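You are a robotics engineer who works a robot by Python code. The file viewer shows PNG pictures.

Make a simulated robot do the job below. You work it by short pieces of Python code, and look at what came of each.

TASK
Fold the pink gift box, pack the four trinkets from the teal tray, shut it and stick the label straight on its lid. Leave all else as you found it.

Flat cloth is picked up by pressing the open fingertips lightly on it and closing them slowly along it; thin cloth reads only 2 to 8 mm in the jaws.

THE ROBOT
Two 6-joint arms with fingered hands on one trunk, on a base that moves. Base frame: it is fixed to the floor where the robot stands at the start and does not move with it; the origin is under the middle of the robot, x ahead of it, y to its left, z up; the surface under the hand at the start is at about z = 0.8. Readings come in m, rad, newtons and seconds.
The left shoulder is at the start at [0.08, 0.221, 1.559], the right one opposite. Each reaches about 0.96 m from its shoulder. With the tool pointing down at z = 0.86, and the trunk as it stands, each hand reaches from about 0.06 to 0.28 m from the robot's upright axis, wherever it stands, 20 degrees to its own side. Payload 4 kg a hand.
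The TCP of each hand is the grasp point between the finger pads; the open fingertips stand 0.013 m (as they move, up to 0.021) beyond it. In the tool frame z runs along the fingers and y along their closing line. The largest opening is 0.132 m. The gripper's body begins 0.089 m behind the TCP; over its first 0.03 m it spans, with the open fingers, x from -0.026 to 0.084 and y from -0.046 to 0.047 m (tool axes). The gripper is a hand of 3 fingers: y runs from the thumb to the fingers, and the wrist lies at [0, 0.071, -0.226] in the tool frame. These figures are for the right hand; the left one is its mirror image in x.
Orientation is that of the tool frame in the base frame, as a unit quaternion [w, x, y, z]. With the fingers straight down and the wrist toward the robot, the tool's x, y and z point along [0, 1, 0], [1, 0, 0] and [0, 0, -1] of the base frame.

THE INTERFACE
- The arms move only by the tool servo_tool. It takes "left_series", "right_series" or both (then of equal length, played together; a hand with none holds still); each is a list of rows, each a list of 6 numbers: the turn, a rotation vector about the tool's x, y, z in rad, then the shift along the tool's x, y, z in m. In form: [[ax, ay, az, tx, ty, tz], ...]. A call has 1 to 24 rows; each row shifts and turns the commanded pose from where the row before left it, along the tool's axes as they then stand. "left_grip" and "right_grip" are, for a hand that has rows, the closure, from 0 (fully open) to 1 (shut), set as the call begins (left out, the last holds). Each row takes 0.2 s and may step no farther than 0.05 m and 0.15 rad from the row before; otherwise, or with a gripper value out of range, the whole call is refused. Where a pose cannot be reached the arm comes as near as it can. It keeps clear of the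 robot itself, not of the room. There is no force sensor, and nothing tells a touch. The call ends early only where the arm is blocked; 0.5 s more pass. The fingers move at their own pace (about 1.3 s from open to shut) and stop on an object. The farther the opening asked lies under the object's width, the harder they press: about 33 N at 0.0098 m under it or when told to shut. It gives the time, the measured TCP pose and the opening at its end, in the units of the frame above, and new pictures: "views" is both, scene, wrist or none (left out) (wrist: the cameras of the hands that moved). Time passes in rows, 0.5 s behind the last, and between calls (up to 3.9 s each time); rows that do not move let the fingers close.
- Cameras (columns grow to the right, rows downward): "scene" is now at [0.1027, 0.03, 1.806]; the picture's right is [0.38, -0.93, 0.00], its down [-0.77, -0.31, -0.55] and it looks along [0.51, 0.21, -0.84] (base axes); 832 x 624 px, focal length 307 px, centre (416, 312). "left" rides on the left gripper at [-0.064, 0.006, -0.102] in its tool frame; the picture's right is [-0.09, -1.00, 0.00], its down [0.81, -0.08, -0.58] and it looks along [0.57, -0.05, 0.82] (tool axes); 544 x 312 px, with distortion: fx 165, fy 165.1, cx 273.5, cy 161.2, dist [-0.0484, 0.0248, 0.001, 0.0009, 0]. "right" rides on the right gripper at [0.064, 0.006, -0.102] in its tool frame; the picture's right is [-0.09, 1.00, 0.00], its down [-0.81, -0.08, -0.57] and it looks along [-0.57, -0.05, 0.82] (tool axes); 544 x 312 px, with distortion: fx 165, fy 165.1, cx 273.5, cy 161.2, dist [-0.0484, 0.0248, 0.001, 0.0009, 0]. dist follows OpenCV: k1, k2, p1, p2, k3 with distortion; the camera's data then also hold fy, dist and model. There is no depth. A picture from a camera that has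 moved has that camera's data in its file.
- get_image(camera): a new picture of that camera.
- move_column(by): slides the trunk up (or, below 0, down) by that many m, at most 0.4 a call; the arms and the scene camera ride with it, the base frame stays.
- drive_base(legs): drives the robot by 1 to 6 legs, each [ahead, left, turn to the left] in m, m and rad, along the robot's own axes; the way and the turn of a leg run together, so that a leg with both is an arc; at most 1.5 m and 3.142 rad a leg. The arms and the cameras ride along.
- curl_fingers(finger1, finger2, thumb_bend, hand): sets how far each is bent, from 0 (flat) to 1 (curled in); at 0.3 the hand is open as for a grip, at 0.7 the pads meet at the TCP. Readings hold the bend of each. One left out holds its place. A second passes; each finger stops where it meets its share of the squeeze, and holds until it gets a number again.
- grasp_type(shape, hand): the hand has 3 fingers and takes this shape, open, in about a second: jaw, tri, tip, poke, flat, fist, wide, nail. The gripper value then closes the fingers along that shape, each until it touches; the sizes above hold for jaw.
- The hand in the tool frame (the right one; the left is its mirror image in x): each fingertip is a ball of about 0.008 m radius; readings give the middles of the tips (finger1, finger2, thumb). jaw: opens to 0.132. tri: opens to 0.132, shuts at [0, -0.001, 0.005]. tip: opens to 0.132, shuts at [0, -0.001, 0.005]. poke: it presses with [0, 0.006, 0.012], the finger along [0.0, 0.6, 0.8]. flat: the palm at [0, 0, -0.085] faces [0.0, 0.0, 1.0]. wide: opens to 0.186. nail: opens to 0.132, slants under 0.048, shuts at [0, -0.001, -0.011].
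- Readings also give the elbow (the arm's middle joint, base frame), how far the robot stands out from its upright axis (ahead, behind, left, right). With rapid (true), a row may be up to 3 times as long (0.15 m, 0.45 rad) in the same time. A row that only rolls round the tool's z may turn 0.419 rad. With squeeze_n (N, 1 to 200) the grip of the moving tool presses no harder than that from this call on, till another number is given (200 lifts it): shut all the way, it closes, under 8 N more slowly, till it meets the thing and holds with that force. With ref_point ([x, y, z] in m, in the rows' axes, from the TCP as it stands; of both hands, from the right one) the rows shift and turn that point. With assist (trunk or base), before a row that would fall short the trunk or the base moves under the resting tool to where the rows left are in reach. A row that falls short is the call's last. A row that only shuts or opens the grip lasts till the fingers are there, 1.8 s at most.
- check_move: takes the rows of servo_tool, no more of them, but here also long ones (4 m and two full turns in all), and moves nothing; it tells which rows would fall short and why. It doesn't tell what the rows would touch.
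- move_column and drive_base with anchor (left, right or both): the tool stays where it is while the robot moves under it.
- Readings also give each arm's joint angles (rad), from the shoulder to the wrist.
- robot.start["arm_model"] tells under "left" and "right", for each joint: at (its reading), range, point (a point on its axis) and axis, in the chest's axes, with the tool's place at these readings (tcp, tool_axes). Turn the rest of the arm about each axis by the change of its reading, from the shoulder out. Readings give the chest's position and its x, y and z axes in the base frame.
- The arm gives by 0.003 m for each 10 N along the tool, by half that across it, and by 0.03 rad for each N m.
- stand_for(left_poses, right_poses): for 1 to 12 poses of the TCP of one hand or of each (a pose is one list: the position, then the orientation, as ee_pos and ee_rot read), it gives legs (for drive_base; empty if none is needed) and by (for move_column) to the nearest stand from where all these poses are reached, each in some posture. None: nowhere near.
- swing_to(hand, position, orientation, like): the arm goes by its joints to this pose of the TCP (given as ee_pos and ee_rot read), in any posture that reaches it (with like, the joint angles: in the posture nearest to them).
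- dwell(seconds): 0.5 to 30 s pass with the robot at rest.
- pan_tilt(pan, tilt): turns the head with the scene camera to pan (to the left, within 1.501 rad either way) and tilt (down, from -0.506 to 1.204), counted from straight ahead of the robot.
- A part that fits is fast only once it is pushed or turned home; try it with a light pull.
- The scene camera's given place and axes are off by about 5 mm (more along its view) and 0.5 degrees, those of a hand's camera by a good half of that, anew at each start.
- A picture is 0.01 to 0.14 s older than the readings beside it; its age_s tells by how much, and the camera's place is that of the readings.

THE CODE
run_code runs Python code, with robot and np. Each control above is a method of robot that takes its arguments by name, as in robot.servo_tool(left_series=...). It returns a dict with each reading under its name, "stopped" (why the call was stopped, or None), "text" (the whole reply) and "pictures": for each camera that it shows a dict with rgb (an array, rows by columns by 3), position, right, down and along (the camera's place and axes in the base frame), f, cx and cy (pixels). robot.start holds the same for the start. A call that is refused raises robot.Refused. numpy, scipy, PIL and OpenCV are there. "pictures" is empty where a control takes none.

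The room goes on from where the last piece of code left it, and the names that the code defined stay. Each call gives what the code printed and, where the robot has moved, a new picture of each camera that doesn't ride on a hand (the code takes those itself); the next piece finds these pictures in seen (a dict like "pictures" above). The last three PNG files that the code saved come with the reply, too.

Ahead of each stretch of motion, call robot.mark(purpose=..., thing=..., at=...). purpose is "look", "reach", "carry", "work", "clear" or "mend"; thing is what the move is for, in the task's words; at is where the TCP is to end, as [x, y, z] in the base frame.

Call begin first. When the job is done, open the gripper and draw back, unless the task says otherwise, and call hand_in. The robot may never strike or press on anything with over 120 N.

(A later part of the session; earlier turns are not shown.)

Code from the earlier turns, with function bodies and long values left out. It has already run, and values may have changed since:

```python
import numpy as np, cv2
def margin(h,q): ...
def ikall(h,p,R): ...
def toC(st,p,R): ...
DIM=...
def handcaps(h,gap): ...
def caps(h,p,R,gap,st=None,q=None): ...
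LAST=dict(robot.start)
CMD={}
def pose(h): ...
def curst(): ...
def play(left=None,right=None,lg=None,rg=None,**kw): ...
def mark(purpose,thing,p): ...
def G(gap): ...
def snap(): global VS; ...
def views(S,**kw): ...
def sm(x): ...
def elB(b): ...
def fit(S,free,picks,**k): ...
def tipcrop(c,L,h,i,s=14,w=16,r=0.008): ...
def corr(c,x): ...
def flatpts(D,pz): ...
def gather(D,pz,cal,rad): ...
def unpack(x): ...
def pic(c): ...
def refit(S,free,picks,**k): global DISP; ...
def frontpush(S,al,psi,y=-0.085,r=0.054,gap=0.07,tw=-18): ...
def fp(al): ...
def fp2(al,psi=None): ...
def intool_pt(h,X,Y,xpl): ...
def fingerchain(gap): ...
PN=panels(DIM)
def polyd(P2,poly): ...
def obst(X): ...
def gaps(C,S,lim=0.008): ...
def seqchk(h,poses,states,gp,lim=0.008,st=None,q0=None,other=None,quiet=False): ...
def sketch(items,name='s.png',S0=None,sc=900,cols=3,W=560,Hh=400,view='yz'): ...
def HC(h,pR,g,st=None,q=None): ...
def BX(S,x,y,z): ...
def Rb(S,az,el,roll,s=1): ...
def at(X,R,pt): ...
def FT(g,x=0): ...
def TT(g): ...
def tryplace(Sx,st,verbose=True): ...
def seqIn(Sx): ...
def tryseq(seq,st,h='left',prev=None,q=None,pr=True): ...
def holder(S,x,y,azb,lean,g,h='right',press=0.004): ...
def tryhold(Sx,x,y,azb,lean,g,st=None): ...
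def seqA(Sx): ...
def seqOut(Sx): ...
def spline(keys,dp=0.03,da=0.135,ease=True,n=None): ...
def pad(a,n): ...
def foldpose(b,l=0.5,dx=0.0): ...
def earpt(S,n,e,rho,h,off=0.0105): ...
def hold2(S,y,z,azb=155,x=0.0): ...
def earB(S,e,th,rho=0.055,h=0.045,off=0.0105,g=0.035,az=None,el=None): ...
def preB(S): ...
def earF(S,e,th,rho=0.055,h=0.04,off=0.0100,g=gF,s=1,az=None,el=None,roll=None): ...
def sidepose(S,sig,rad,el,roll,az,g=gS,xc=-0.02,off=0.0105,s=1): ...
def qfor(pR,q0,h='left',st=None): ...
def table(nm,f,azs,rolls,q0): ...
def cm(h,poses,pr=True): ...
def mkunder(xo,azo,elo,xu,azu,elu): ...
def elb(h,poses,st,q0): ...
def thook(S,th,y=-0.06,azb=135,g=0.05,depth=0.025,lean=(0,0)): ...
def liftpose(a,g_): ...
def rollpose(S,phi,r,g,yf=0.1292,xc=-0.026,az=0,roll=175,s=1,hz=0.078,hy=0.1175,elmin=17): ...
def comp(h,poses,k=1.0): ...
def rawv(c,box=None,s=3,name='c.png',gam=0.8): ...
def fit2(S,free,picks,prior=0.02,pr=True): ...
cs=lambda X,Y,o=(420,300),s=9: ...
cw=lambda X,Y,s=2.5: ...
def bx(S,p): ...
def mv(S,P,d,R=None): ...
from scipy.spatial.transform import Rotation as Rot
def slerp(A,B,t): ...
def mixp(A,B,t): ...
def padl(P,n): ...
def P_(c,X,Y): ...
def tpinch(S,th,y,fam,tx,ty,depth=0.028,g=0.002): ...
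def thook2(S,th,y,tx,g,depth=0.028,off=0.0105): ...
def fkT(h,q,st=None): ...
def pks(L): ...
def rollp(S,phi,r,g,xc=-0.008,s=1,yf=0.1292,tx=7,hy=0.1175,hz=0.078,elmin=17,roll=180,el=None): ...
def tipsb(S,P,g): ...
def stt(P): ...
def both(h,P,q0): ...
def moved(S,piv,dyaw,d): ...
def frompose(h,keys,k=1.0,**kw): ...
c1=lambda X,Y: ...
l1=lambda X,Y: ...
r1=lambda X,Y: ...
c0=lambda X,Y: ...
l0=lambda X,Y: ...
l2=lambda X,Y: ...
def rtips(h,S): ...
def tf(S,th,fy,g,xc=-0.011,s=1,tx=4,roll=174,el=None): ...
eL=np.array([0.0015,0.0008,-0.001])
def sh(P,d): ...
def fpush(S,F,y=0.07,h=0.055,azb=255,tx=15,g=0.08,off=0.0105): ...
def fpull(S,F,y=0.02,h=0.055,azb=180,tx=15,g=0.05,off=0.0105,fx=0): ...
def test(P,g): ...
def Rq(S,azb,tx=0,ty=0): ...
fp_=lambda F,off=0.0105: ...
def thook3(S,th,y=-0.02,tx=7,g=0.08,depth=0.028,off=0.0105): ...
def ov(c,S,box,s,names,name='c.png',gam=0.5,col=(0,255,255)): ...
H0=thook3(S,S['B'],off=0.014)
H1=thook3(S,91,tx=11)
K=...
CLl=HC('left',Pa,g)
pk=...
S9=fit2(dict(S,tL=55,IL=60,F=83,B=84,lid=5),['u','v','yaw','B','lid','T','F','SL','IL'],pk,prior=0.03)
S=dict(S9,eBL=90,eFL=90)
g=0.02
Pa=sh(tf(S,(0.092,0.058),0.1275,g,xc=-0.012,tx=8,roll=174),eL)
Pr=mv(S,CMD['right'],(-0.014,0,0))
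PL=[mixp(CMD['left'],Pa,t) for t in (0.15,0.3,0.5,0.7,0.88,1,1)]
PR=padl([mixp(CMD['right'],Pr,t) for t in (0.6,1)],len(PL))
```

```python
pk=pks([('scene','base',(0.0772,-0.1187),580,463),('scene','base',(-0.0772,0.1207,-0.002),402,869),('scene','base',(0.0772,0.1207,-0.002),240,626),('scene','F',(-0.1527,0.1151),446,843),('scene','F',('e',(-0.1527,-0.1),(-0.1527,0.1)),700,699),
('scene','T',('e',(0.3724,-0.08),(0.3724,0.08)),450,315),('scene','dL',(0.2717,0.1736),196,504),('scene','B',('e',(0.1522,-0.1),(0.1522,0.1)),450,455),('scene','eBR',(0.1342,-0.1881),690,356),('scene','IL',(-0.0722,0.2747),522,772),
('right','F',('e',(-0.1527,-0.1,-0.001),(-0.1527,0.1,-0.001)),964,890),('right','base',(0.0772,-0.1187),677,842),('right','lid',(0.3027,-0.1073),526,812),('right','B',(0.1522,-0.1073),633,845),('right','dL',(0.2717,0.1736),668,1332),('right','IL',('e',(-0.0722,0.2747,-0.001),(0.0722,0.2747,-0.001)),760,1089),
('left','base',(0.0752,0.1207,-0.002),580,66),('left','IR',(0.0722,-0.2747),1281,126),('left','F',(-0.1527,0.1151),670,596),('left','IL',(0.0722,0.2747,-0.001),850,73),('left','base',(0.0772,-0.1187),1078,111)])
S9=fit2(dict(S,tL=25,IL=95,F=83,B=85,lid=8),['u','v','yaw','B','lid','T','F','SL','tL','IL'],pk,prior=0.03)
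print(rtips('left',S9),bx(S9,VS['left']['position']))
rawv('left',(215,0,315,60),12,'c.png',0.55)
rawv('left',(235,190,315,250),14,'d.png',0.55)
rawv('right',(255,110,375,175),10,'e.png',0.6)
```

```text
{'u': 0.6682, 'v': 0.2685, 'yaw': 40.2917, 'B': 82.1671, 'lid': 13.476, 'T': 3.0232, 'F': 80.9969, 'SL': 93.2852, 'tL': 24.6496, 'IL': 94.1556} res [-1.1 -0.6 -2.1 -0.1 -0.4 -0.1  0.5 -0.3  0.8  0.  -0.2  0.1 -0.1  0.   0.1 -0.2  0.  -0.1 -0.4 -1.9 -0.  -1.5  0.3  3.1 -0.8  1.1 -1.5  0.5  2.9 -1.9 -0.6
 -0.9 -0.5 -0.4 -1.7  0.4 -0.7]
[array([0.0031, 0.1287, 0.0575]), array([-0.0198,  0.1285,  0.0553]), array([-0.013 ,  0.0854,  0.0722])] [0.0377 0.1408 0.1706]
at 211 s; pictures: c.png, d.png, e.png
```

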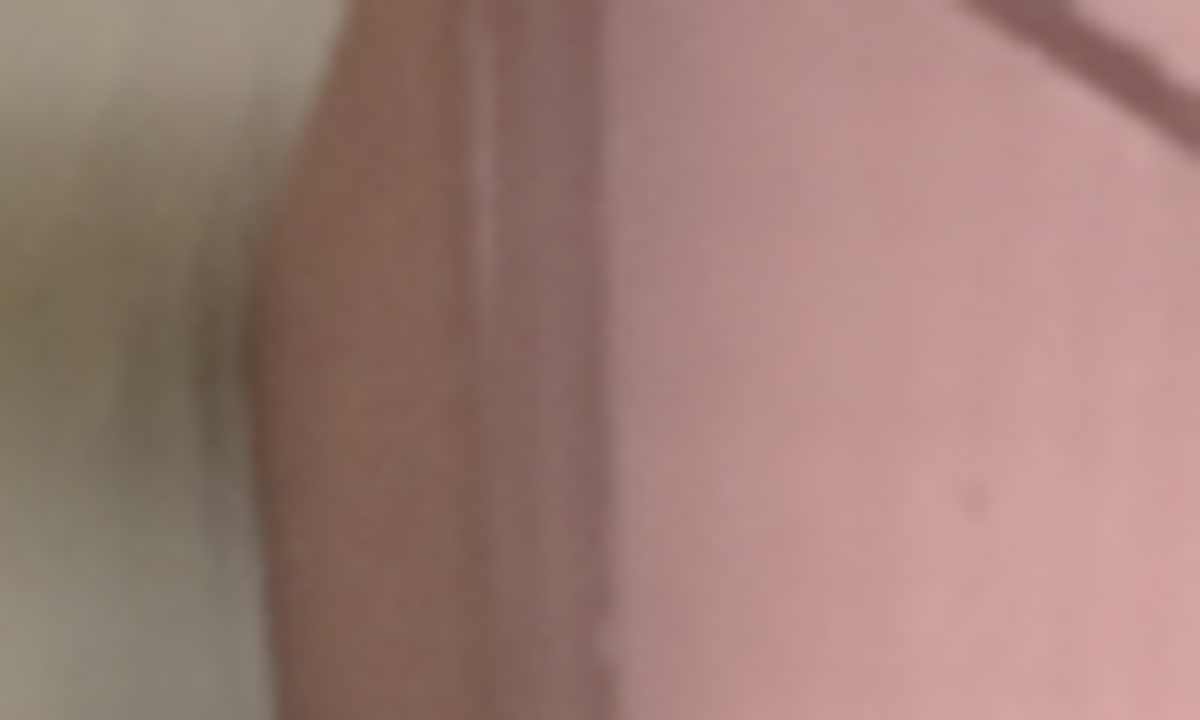

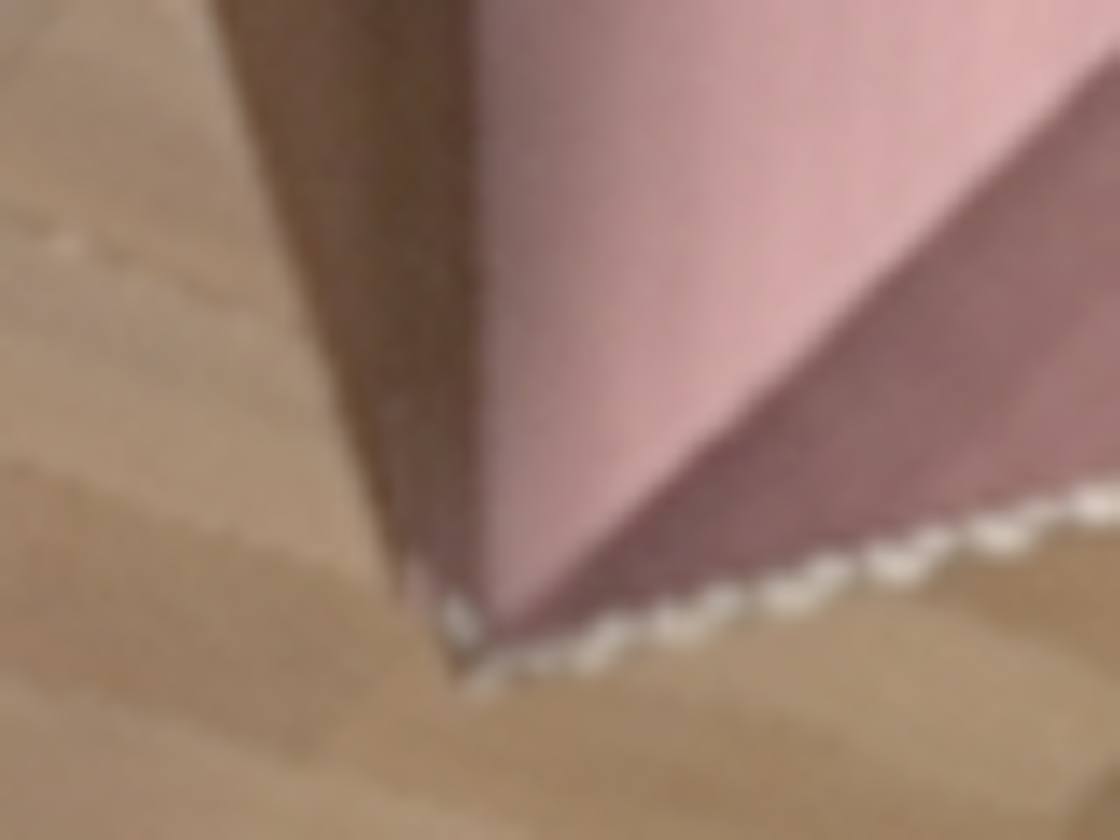

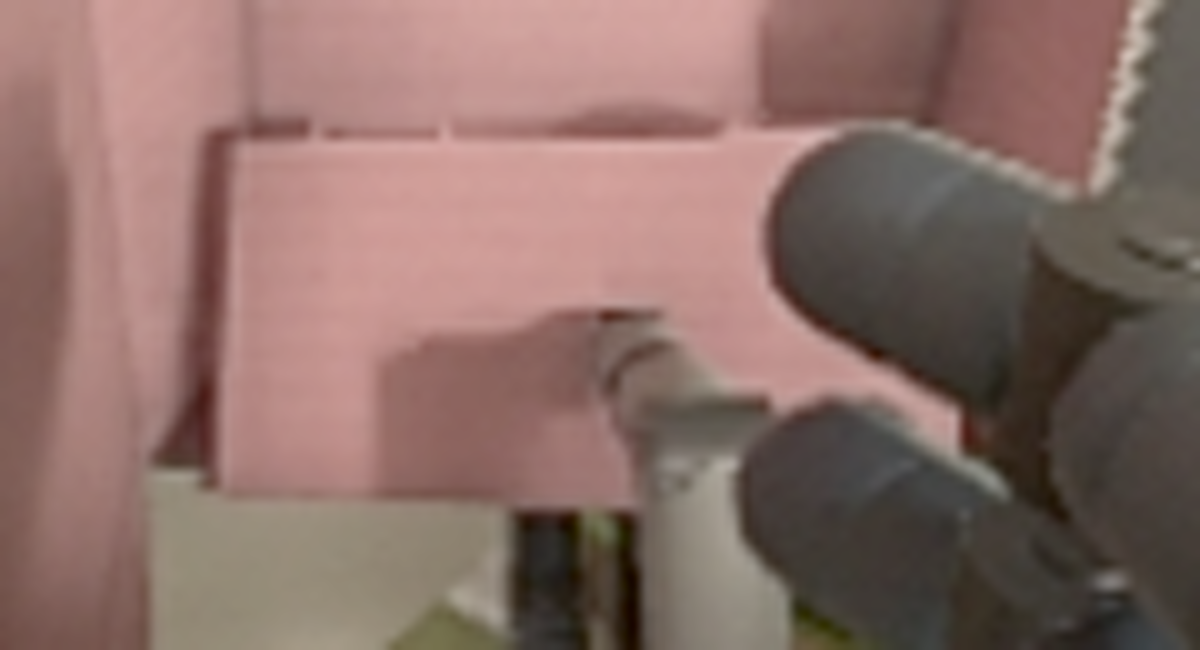

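```python
S=dict(S9,eBL=90,eFL=90)
print(S)
snap()
views(S)
import inspect
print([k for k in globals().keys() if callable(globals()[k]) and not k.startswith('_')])
```

```text
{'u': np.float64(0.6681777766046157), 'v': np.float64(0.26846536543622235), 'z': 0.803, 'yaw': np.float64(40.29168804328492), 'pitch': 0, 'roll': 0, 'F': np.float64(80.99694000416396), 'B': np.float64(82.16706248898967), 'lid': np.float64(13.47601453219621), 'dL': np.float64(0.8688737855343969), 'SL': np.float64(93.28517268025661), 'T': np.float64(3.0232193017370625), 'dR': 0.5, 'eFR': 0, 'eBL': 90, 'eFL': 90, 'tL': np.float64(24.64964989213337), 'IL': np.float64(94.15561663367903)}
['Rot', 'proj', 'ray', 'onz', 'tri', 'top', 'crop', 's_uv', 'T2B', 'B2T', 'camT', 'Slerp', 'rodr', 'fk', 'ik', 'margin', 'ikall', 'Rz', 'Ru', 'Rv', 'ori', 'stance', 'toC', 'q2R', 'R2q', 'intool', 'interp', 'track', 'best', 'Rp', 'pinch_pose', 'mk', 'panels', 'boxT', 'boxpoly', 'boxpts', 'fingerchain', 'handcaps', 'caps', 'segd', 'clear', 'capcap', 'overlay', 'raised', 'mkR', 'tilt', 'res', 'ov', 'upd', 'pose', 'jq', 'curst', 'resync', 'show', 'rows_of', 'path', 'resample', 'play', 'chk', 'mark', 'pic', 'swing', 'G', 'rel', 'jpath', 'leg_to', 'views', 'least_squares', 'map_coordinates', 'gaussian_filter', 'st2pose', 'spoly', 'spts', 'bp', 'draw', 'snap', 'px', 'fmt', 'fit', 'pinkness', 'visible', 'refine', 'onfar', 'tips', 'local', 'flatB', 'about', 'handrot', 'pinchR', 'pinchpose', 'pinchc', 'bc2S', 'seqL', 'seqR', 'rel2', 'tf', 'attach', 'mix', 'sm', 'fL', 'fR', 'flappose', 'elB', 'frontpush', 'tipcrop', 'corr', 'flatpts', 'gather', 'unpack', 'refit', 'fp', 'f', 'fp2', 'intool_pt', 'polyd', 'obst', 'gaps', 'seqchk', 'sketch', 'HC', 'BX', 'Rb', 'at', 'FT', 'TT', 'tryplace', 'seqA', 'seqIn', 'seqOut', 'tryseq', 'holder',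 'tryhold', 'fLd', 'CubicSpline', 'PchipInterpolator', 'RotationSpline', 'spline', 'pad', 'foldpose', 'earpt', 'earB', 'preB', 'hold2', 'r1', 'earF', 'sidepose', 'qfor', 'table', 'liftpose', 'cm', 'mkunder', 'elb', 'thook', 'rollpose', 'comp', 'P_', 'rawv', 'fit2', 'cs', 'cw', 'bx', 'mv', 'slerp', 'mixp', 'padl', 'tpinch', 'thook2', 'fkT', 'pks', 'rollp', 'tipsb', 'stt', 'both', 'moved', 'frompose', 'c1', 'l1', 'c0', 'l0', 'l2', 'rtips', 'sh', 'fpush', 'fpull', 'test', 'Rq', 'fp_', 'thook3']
at 215 s; pictures: a.png, b.png
```

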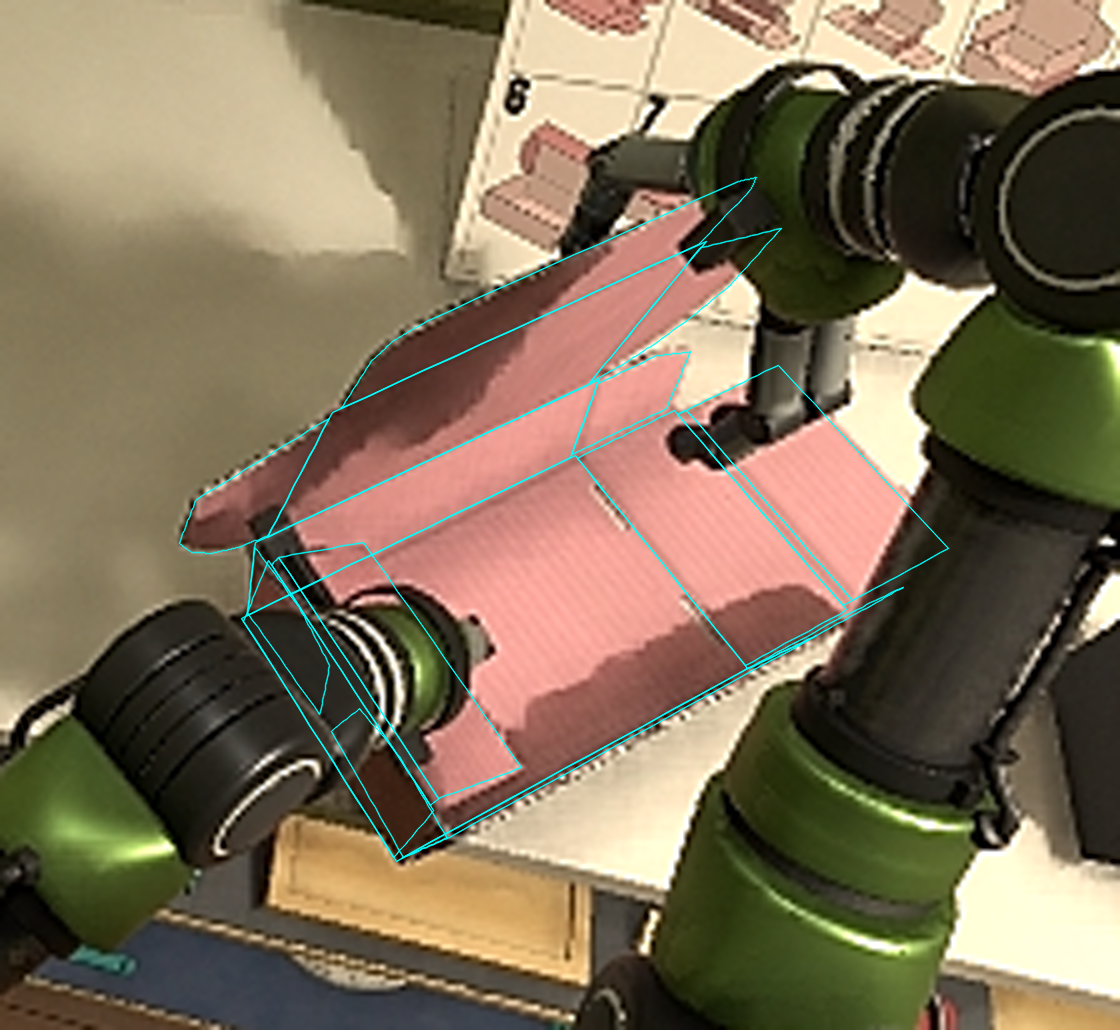

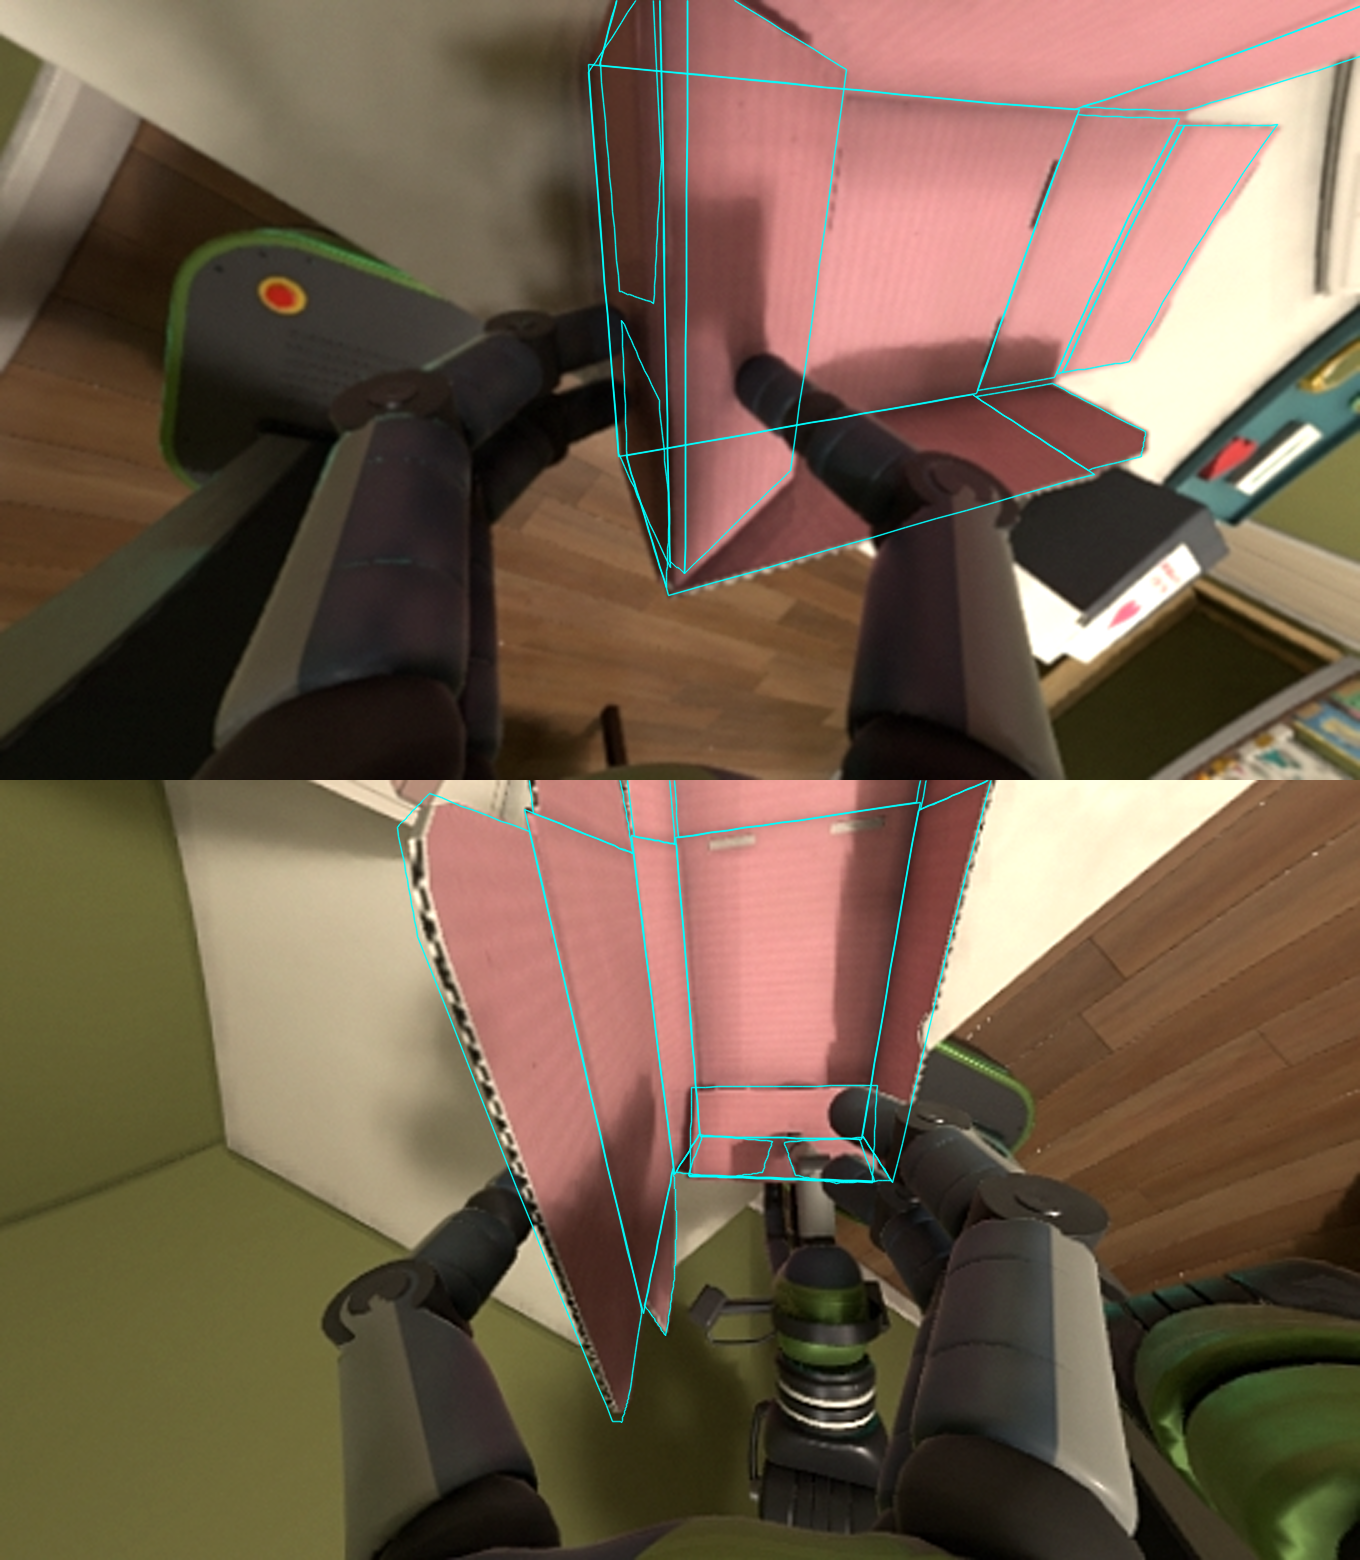

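```python
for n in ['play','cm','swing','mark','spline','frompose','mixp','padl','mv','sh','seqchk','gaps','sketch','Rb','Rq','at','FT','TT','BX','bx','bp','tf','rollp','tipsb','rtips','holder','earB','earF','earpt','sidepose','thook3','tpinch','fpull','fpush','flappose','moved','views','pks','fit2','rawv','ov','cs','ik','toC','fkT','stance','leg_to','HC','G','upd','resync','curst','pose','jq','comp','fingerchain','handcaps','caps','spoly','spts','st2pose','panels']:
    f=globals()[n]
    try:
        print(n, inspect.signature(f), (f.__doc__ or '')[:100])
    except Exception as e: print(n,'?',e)
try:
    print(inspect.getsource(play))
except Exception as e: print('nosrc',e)
print(DIM); print(eL)
print(pose('left'),pose('right'))
print(LAST.keys())
```

```text
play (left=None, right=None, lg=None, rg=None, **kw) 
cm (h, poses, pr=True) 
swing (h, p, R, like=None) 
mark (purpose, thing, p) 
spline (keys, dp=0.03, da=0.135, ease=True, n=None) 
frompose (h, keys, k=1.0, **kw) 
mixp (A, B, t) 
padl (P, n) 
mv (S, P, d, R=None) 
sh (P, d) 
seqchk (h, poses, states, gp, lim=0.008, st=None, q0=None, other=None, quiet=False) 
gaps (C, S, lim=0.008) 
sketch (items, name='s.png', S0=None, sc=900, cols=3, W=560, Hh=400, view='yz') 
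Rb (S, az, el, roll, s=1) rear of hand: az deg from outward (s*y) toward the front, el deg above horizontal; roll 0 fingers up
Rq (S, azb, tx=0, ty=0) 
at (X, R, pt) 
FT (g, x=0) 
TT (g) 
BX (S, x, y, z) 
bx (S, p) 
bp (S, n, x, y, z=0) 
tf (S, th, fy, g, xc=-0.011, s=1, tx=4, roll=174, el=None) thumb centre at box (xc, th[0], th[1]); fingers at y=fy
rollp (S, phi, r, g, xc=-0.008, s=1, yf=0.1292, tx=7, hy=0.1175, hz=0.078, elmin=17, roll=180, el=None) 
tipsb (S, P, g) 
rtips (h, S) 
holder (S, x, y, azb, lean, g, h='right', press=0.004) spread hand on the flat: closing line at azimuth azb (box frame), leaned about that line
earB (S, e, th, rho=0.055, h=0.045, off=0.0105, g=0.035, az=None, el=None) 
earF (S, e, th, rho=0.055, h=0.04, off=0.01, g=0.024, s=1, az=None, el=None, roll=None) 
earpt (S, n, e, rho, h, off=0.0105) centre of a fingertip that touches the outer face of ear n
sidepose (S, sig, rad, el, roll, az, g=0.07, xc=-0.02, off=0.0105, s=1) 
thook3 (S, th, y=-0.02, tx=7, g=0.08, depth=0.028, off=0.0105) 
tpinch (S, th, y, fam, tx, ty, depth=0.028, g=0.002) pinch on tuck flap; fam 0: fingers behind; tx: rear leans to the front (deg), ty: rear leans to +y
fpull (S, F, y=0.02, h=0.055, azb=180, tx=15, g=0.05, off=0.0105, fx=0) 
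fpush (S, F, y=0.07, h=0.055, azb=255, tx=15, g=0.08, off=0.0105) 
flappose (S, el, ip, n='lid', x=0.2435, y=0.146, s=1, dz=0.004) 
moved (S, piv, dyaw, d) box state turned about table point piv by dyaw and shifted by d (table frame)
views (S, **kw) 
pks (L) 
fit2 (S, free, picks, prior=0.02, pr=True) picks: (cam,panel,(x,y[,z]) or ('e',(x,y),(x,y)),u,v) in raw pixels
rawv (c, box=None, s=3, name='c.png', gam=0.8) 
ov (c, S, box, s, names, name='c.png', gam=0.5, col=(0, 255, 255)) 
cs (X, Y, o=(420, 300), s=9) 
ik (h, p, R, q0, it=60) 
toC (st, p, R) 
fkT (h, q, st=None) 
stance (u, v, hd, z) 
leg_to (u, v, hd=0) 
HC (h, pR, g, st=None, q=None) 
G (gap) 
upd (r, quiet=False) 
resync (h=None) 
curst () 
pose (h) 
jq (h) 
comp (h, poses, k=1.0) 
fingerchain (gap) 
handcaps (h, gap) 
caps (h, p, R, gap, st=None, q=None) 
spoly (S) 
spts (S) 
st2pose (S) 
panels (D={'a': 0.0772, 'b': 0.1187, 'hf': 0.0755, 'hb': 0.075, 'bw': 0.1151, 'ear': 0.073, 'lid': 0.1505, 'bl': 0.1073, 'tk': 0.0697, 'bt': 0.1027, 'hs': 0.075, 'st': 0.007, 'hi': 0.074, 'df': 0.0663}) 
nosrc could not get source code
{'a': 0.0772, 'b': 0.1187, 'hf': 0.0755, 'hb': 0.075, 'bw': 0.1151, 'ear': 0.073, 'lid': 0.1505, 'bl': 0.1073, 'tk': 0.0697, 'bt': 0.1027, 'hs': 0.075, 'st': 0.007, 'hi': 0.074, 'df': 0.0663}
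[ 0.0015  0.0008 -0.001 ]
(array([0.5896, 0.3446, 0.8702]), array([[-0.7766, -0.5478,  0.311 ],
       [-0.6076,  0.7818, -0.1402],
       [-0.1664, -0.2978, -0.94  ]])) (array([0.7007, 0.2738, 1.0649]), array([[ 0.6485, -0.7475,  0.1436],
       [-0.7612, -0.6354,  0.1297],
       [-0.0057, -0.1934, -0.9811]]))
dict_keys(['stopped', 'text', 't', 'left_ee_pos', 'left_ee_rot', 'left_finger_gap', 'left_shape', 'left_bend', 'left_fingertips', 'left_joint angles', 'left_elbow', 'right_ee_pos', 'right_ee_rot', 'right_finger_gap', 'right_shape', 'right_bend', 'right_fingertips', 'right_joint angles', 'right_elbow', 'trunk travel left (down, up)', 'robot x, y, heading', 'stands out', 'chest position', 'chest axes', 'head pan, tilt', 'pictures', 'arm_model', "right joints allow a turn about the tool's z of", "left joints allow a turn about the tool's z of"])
at 215 s; pictures: none, as the robot has not moved
```

```python
from PIL import Image
for c in ['scene','left','right']:
    im=Image.fromarray(VS[c]['rgb'] if isinstance(VS[c],dict) else VS[c])
    sc=2 if c=='scene' else 3
    im.resize((im.width*sc,im.height*sc),Image.LANCZOS).save(f'{c}.png')
```

```text
at 215 s; pictures: scene.png, left.png, right.png
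```

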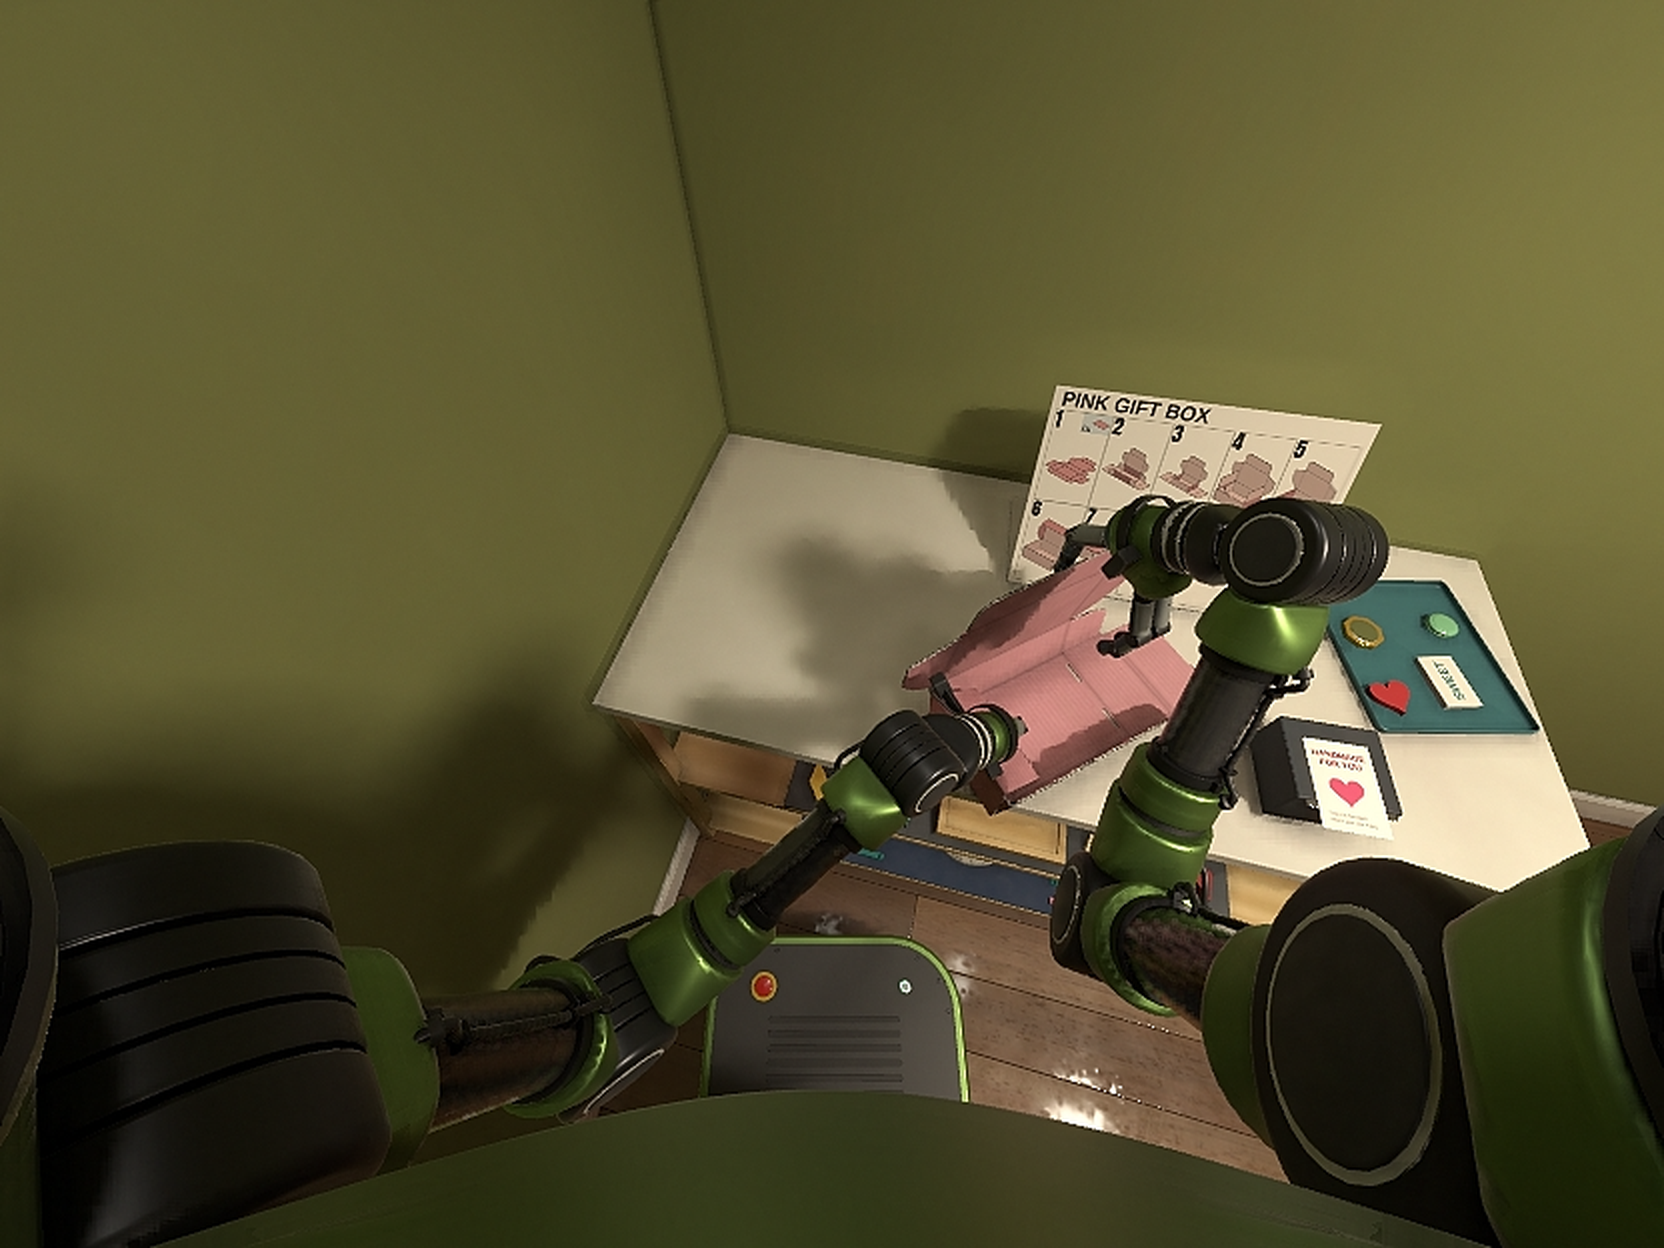

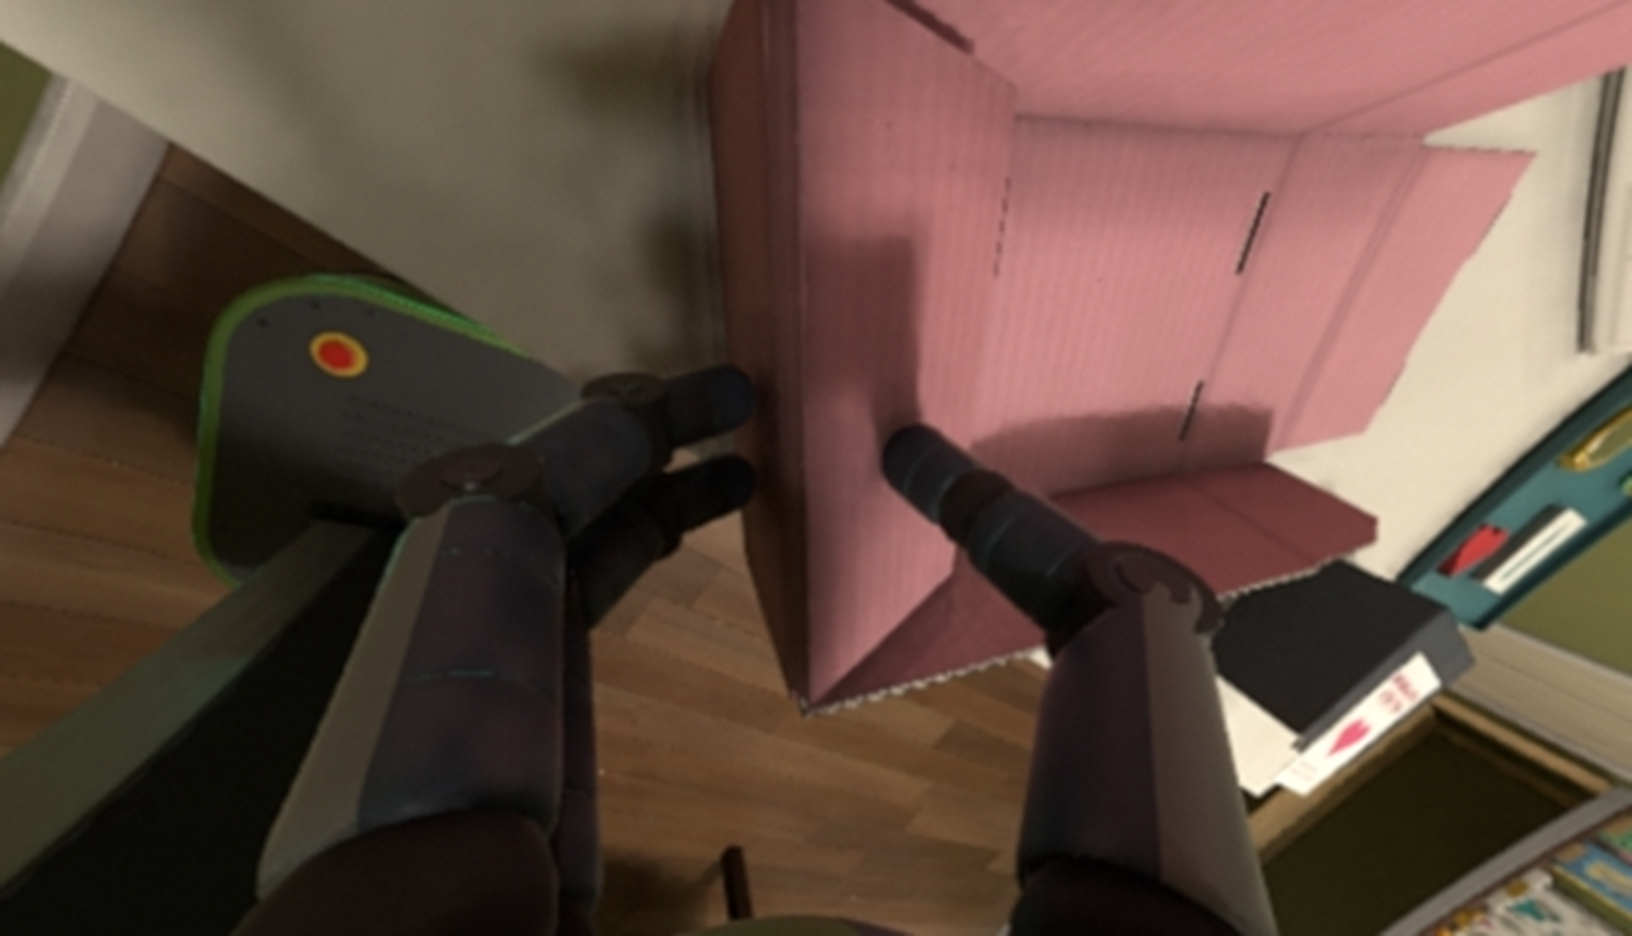

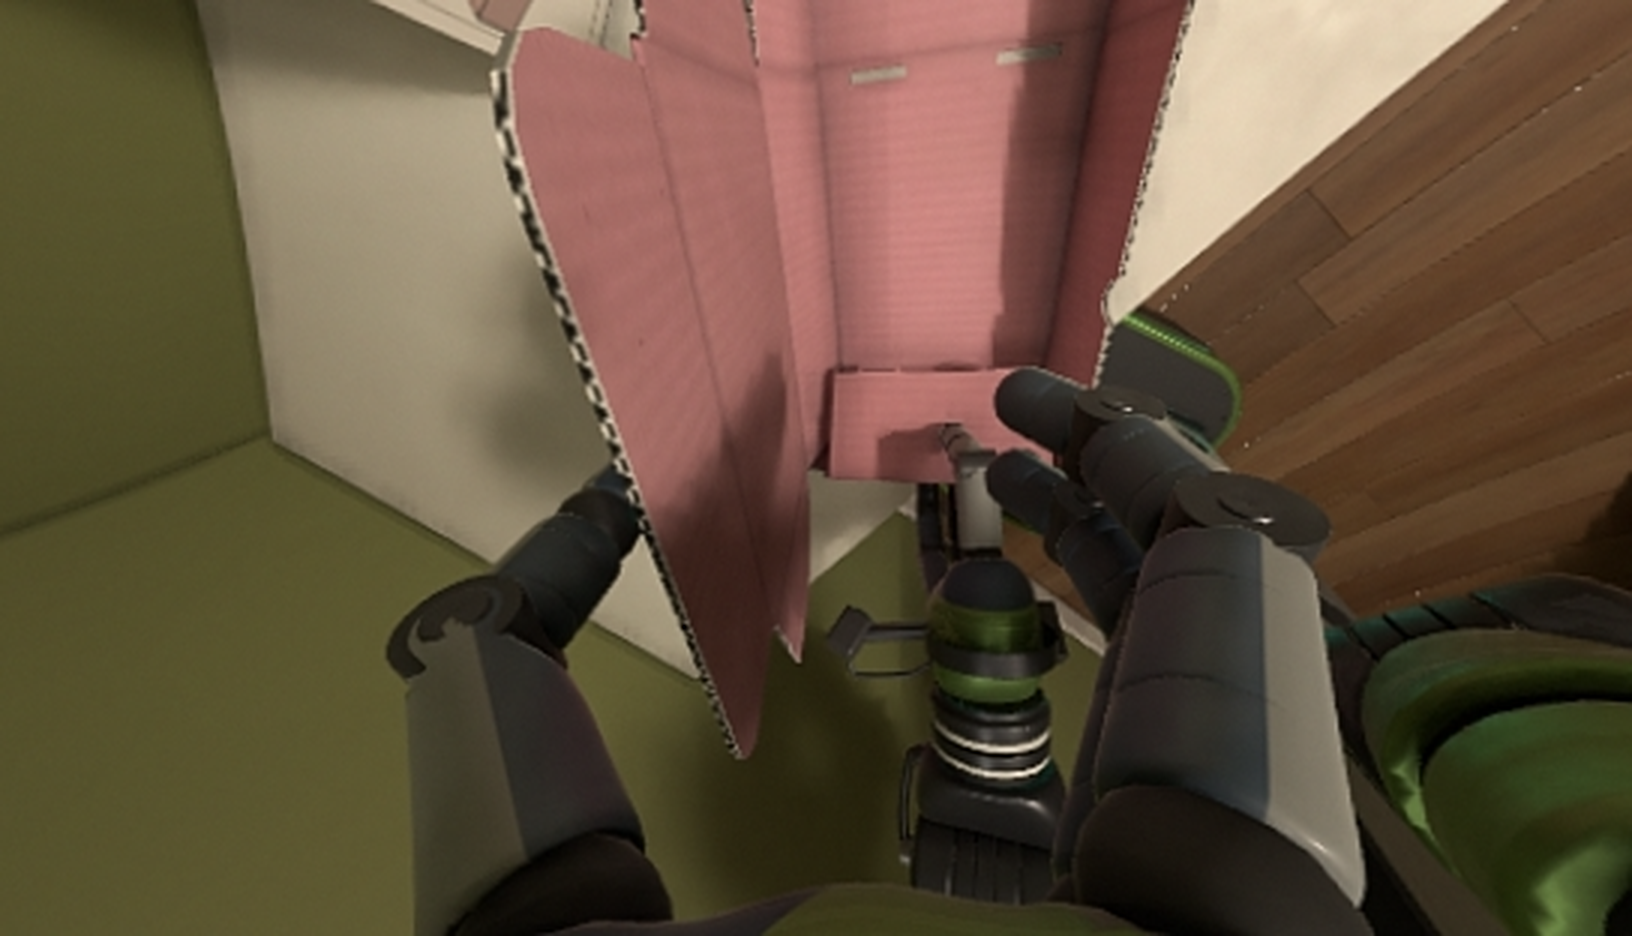

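```python
np.set_printoptions(precision=4,suppress=True,linewidth=170)
for g in [0.0,0.05,0.1,0.132,0.16,0.186]:
    try: print(g,fingerchain(g))
    except Exception as e: print(g,e)
for c in handcaps('right',0.132): print(c)
print(PN)
print(curst())
print(robot.start['arm_model']['right'])
print(LAST['text'])
import dis
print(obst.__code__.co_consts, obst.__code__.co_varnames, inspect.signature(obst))
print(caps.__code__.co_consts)
```

```text
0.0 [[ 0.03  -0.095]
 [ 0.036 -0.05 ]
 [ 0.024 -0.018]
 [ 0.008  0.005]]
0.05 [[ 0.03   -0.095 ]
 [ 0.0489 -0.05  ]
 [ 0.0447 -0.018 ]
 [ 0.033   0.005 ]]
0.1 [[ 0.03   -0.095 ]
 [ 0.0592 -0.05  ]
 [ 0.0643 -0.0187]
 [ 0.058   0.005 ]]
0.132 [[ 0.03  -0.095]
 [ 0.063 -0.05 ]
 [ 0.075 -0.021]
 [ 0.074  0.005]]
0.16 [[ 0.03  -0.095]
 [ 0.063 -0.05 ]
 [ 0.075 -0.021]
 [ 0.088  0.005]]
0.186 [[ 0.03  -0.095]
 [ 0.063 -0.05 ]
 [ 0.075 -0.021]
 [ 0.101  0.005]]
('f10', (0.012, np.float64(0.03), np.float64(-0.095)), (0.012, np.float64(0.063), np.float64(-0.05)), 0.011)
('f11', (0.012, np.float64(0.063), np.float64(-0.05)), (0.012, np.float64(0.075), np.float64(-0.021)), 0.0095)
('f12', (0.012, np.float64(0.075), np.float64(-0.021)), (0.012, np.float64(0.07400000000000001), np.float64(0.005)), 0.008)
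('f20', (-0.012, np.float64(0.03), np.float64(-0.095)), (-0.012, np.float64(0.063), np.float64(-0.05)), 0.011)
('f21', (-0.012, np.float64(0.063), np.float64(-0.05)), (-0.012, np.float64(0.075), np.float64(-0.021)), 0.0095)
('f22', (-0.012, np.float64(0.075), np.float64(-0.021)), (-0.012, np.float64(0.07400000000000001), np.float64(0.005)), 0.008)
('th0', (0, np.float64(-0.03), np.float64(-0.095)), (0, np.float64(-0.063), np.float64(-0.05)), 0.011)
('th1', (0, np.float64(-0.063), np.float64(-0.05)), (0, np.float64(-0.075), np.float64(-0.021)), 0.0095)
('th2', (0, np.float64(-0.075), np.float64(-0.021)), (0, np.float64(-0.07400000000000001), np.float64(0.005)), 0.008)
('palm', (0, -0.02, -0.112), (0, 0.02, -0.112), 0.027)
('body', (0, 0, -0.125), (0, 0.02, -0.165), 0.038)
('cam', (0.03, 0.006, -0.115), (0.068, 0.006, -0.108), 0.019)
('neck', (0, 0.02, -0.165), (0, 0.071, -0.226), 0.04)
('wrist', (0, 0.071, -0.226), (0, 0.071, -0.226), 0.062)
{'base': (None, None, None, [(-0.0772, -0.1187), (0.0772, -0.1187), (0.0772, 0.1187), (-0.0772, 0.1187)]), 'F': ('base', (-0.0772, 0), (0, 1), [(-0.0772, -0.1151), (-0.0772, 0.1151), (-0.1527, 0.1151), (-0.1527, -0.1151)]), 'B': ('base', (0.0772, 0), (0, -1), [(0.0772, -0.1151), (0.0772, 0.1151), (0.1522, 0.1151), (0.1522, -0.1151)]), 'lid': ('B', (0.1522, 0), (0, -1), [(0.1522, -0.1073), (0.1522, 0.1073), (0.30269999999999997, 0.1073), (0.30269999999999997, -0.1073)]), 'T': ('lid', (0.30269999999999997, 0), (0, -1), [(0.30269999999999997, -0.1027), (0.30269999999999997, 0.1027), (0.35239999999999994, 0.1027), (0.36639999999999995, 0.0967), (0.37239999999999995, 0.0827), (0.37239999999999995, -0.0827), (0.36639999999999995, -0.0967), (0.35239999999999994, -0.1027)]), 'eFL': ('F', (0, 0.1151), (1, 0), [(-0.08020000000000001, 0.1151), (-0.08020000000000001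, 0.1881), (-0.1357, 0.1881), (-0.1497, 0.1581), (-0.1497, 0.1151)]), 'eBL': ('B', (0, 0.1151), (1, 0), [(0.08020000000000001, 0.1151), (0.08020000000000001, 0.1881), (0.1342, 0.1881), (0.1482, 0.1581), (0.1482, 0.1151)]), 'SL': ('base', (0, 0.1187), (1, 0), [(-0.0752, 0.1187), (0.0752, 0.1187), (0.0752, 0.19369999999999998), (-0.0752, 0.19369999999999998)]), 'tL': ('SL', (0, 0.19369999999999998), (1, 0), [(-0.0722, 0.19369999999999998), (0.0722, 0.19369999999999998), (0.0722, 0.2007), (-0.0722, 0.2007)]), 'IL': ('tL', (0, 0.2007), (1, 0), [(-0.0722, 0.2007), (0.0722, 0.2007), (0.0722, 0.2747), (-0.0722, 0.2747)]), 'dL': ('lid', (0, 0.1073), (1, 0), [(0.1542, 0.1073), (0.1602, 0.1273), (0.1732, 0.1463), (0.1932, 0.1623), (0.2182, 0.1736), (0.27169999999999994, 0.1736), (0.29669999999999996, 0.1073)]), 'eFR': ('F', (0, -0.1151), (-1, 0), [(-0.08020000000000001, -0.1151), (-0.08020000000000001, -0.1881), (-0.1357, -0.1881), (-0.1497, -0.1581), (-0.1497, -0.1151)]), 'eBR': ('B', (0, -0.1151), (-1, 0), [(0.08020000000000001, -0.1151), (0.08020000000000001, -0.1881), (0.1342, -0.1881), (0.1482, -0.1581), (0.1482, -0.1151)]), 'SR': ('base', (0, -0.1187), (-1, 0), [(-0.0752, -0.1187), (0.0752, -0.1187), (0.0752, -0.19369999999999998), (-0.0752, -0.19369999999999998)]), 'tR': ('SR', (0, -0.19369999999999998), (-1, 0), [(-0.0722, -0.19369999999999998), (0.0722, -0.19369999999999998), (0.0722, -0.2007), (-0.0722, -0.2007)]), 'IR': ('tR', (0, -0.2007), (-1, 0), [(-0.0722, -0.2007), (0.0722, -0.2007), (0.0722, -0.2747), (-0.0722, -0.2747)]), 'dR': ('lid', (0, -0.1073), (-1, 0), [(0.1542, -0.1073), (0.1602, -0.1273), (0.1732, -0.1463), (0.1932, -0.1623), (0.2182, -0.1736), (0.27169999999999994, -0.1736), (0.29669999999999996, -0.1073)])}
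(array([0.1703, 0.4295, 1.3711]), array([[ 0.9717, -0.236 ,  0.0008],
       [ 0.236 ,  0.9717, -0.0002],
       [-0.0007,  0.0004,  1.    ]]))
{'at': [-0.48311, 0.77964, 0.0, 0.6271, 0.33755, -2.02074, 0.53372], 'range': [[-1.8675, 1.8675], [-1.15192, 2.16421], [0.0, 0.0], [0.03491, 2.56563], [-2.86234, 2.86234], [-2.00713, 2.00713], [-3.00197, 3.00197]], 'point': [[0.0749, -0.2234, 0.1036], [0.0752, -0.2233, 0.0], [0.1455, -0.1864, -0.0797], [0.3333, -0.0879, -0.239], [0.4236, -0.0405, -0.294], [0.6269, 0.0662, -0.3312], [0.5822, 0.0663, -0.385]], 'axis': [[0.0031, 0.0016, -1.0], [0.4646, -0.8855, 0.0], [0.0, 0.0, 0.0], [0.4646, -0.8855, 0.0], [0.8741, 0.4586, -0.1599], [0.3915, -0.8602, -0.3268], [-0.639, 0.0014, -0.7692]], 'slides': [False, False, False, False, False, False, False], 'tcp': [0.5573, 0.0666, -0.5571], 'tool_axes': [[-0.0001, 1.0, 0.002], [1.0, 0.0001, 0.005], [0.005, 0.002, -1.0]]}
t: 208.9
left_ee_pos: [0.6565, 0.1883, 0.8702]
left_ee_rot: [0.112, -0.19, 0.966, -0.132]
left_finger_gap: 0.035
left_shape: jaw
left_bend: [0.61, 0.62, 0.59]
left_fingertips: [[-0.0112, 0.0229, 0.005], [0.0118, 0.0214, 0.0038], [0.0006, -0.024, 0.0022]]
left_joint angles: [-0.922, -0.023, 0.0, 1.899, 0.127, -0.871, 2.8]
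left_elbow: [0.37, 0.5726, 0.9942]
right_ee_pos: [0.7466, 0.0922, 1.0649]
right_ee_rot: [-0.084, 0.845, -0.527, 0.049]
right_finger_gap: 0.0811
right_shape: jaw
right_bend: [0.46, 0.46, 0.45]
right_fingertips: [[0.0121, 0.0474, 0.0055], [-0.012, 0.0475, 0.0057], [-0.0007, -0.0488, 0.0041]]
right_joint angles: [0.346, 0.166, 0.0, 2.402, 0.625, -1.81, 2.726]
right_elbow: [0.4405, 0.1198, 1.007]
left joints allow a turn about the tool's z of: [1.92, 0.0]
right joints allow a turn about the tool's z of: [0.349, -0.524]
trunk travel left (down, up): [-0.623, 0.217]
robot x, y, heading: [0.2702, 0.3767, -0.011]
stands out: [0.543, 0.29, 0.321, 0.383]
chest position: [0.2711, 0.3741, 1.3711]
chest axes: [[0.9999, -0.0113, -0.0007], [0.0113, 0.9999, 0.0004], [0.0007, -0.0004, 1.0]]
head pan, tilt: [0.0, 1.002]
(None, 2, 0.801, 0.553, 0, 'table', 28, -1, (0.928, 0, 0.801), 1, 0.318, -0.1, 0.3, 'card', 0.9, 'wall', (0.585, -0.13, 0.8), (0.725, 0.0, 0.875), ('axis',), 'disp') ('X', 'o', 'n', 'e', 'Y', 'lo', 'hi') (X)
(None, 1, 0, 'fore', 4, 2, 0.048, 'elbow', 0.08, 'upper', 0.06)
at 215 s; pictures: none, as the robot has not moved
```

```python
def fingerchain(gap):
    if gap<=0.132: return _fc0(gap)
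    t=(gap-0.132)/0.054
    A=_fc0(0.132); Bw=np.array([[0.03,-0.095],[0.072,-0.058],[0.091,-0.035],[0.101,-0.013]])
    return A*(1-t)+Bw*t
if '_fc0' not in globals():
    pass
```

```text
at 215 s; pictures: none, as the robot has not moved
```

```python
_FG=[0,0.05,0.1,0.132,0.158,0.186]
_FC=np.array([[[.03,-.095],[.036,-.05],[.024,-.018],[.008,.005]],
 [[.03,-.095],[.0489,-.05],[.0447,-.018],[.033,.005]],
 [[.03,-.095],[.0592,-.05],[.0643,-.0187],[.058,.005]],
 [[.03,-.095],[.063,-.05],[.075,-.021],[.074,.005]],
 [[.03,-.095],[.067,-.053],[.083,-.027],[.087,-.002]],
 [[.03,-.095],[.072,-.058],[.091,-.035],[.101,-.013]]])
def fingerchain(gap):
    return np.array([[np.interp(gap,_FG,_FC[:,i,j]) for j in range(2)] for i in range(4)])
def RB(S): return Rot.from_euler('z',S['yaw'],degrees=True).as_matrix()
def clampR(S,el,fam,yaw=0,roll=0):
    e=np.radians(el)
    z=np.array([0,np.cos(e),-np.sin(e)]); y=np.array([1.,0,0])*(1 if fam==0 else -1); x=np.cross(y,z)
    R=np.stack([x,y,z],1)@Rot.from_euler('z',roll,degrees=True).as_matrix()
    return RB(S)@Rot.from_euler('z',yaw,degrees=True).as_matrix()@R
def clampP(S,el,fam,y=-0.106,h=0.052,x=0,yaw=0,roll=0):
    return (BX(S,x,y,h),clampR(S,el,fam,yaw,roll))
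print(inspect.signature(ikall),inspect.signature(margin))
st=curst()
for fam in (0,1):
    for el in (15,25,35,45,55,65):
        P=clampP(S,el,fam)
        sols=ikall('right',*toC(st,*P))
        print(fam,el,[np.round(s,2) if not isinstance(s,tuple) else s for s in sols])
```

```text
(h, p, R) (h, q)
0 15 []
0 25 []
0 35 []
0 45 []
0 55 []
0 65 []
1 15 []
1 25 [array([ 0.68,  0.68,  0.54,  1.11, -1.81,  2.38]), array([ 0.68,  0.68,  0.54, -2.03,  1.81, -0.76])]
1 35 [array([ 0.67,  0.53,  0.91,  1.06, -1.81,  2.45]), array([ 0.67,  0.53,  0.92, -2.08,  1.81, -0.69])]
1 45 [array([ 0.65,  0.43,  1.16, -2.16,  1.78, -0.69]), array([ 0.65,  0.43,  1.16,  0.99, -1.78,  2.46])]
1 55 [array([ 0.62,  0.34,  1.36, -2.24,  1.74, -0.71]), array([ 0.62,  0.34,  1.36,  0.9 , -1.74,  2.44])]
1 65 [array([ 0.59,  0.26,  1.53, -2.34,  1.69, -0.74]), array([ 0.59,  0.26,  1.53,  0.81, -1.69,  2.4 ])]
at 215 s; pictures: none, as the robot has not moved
```

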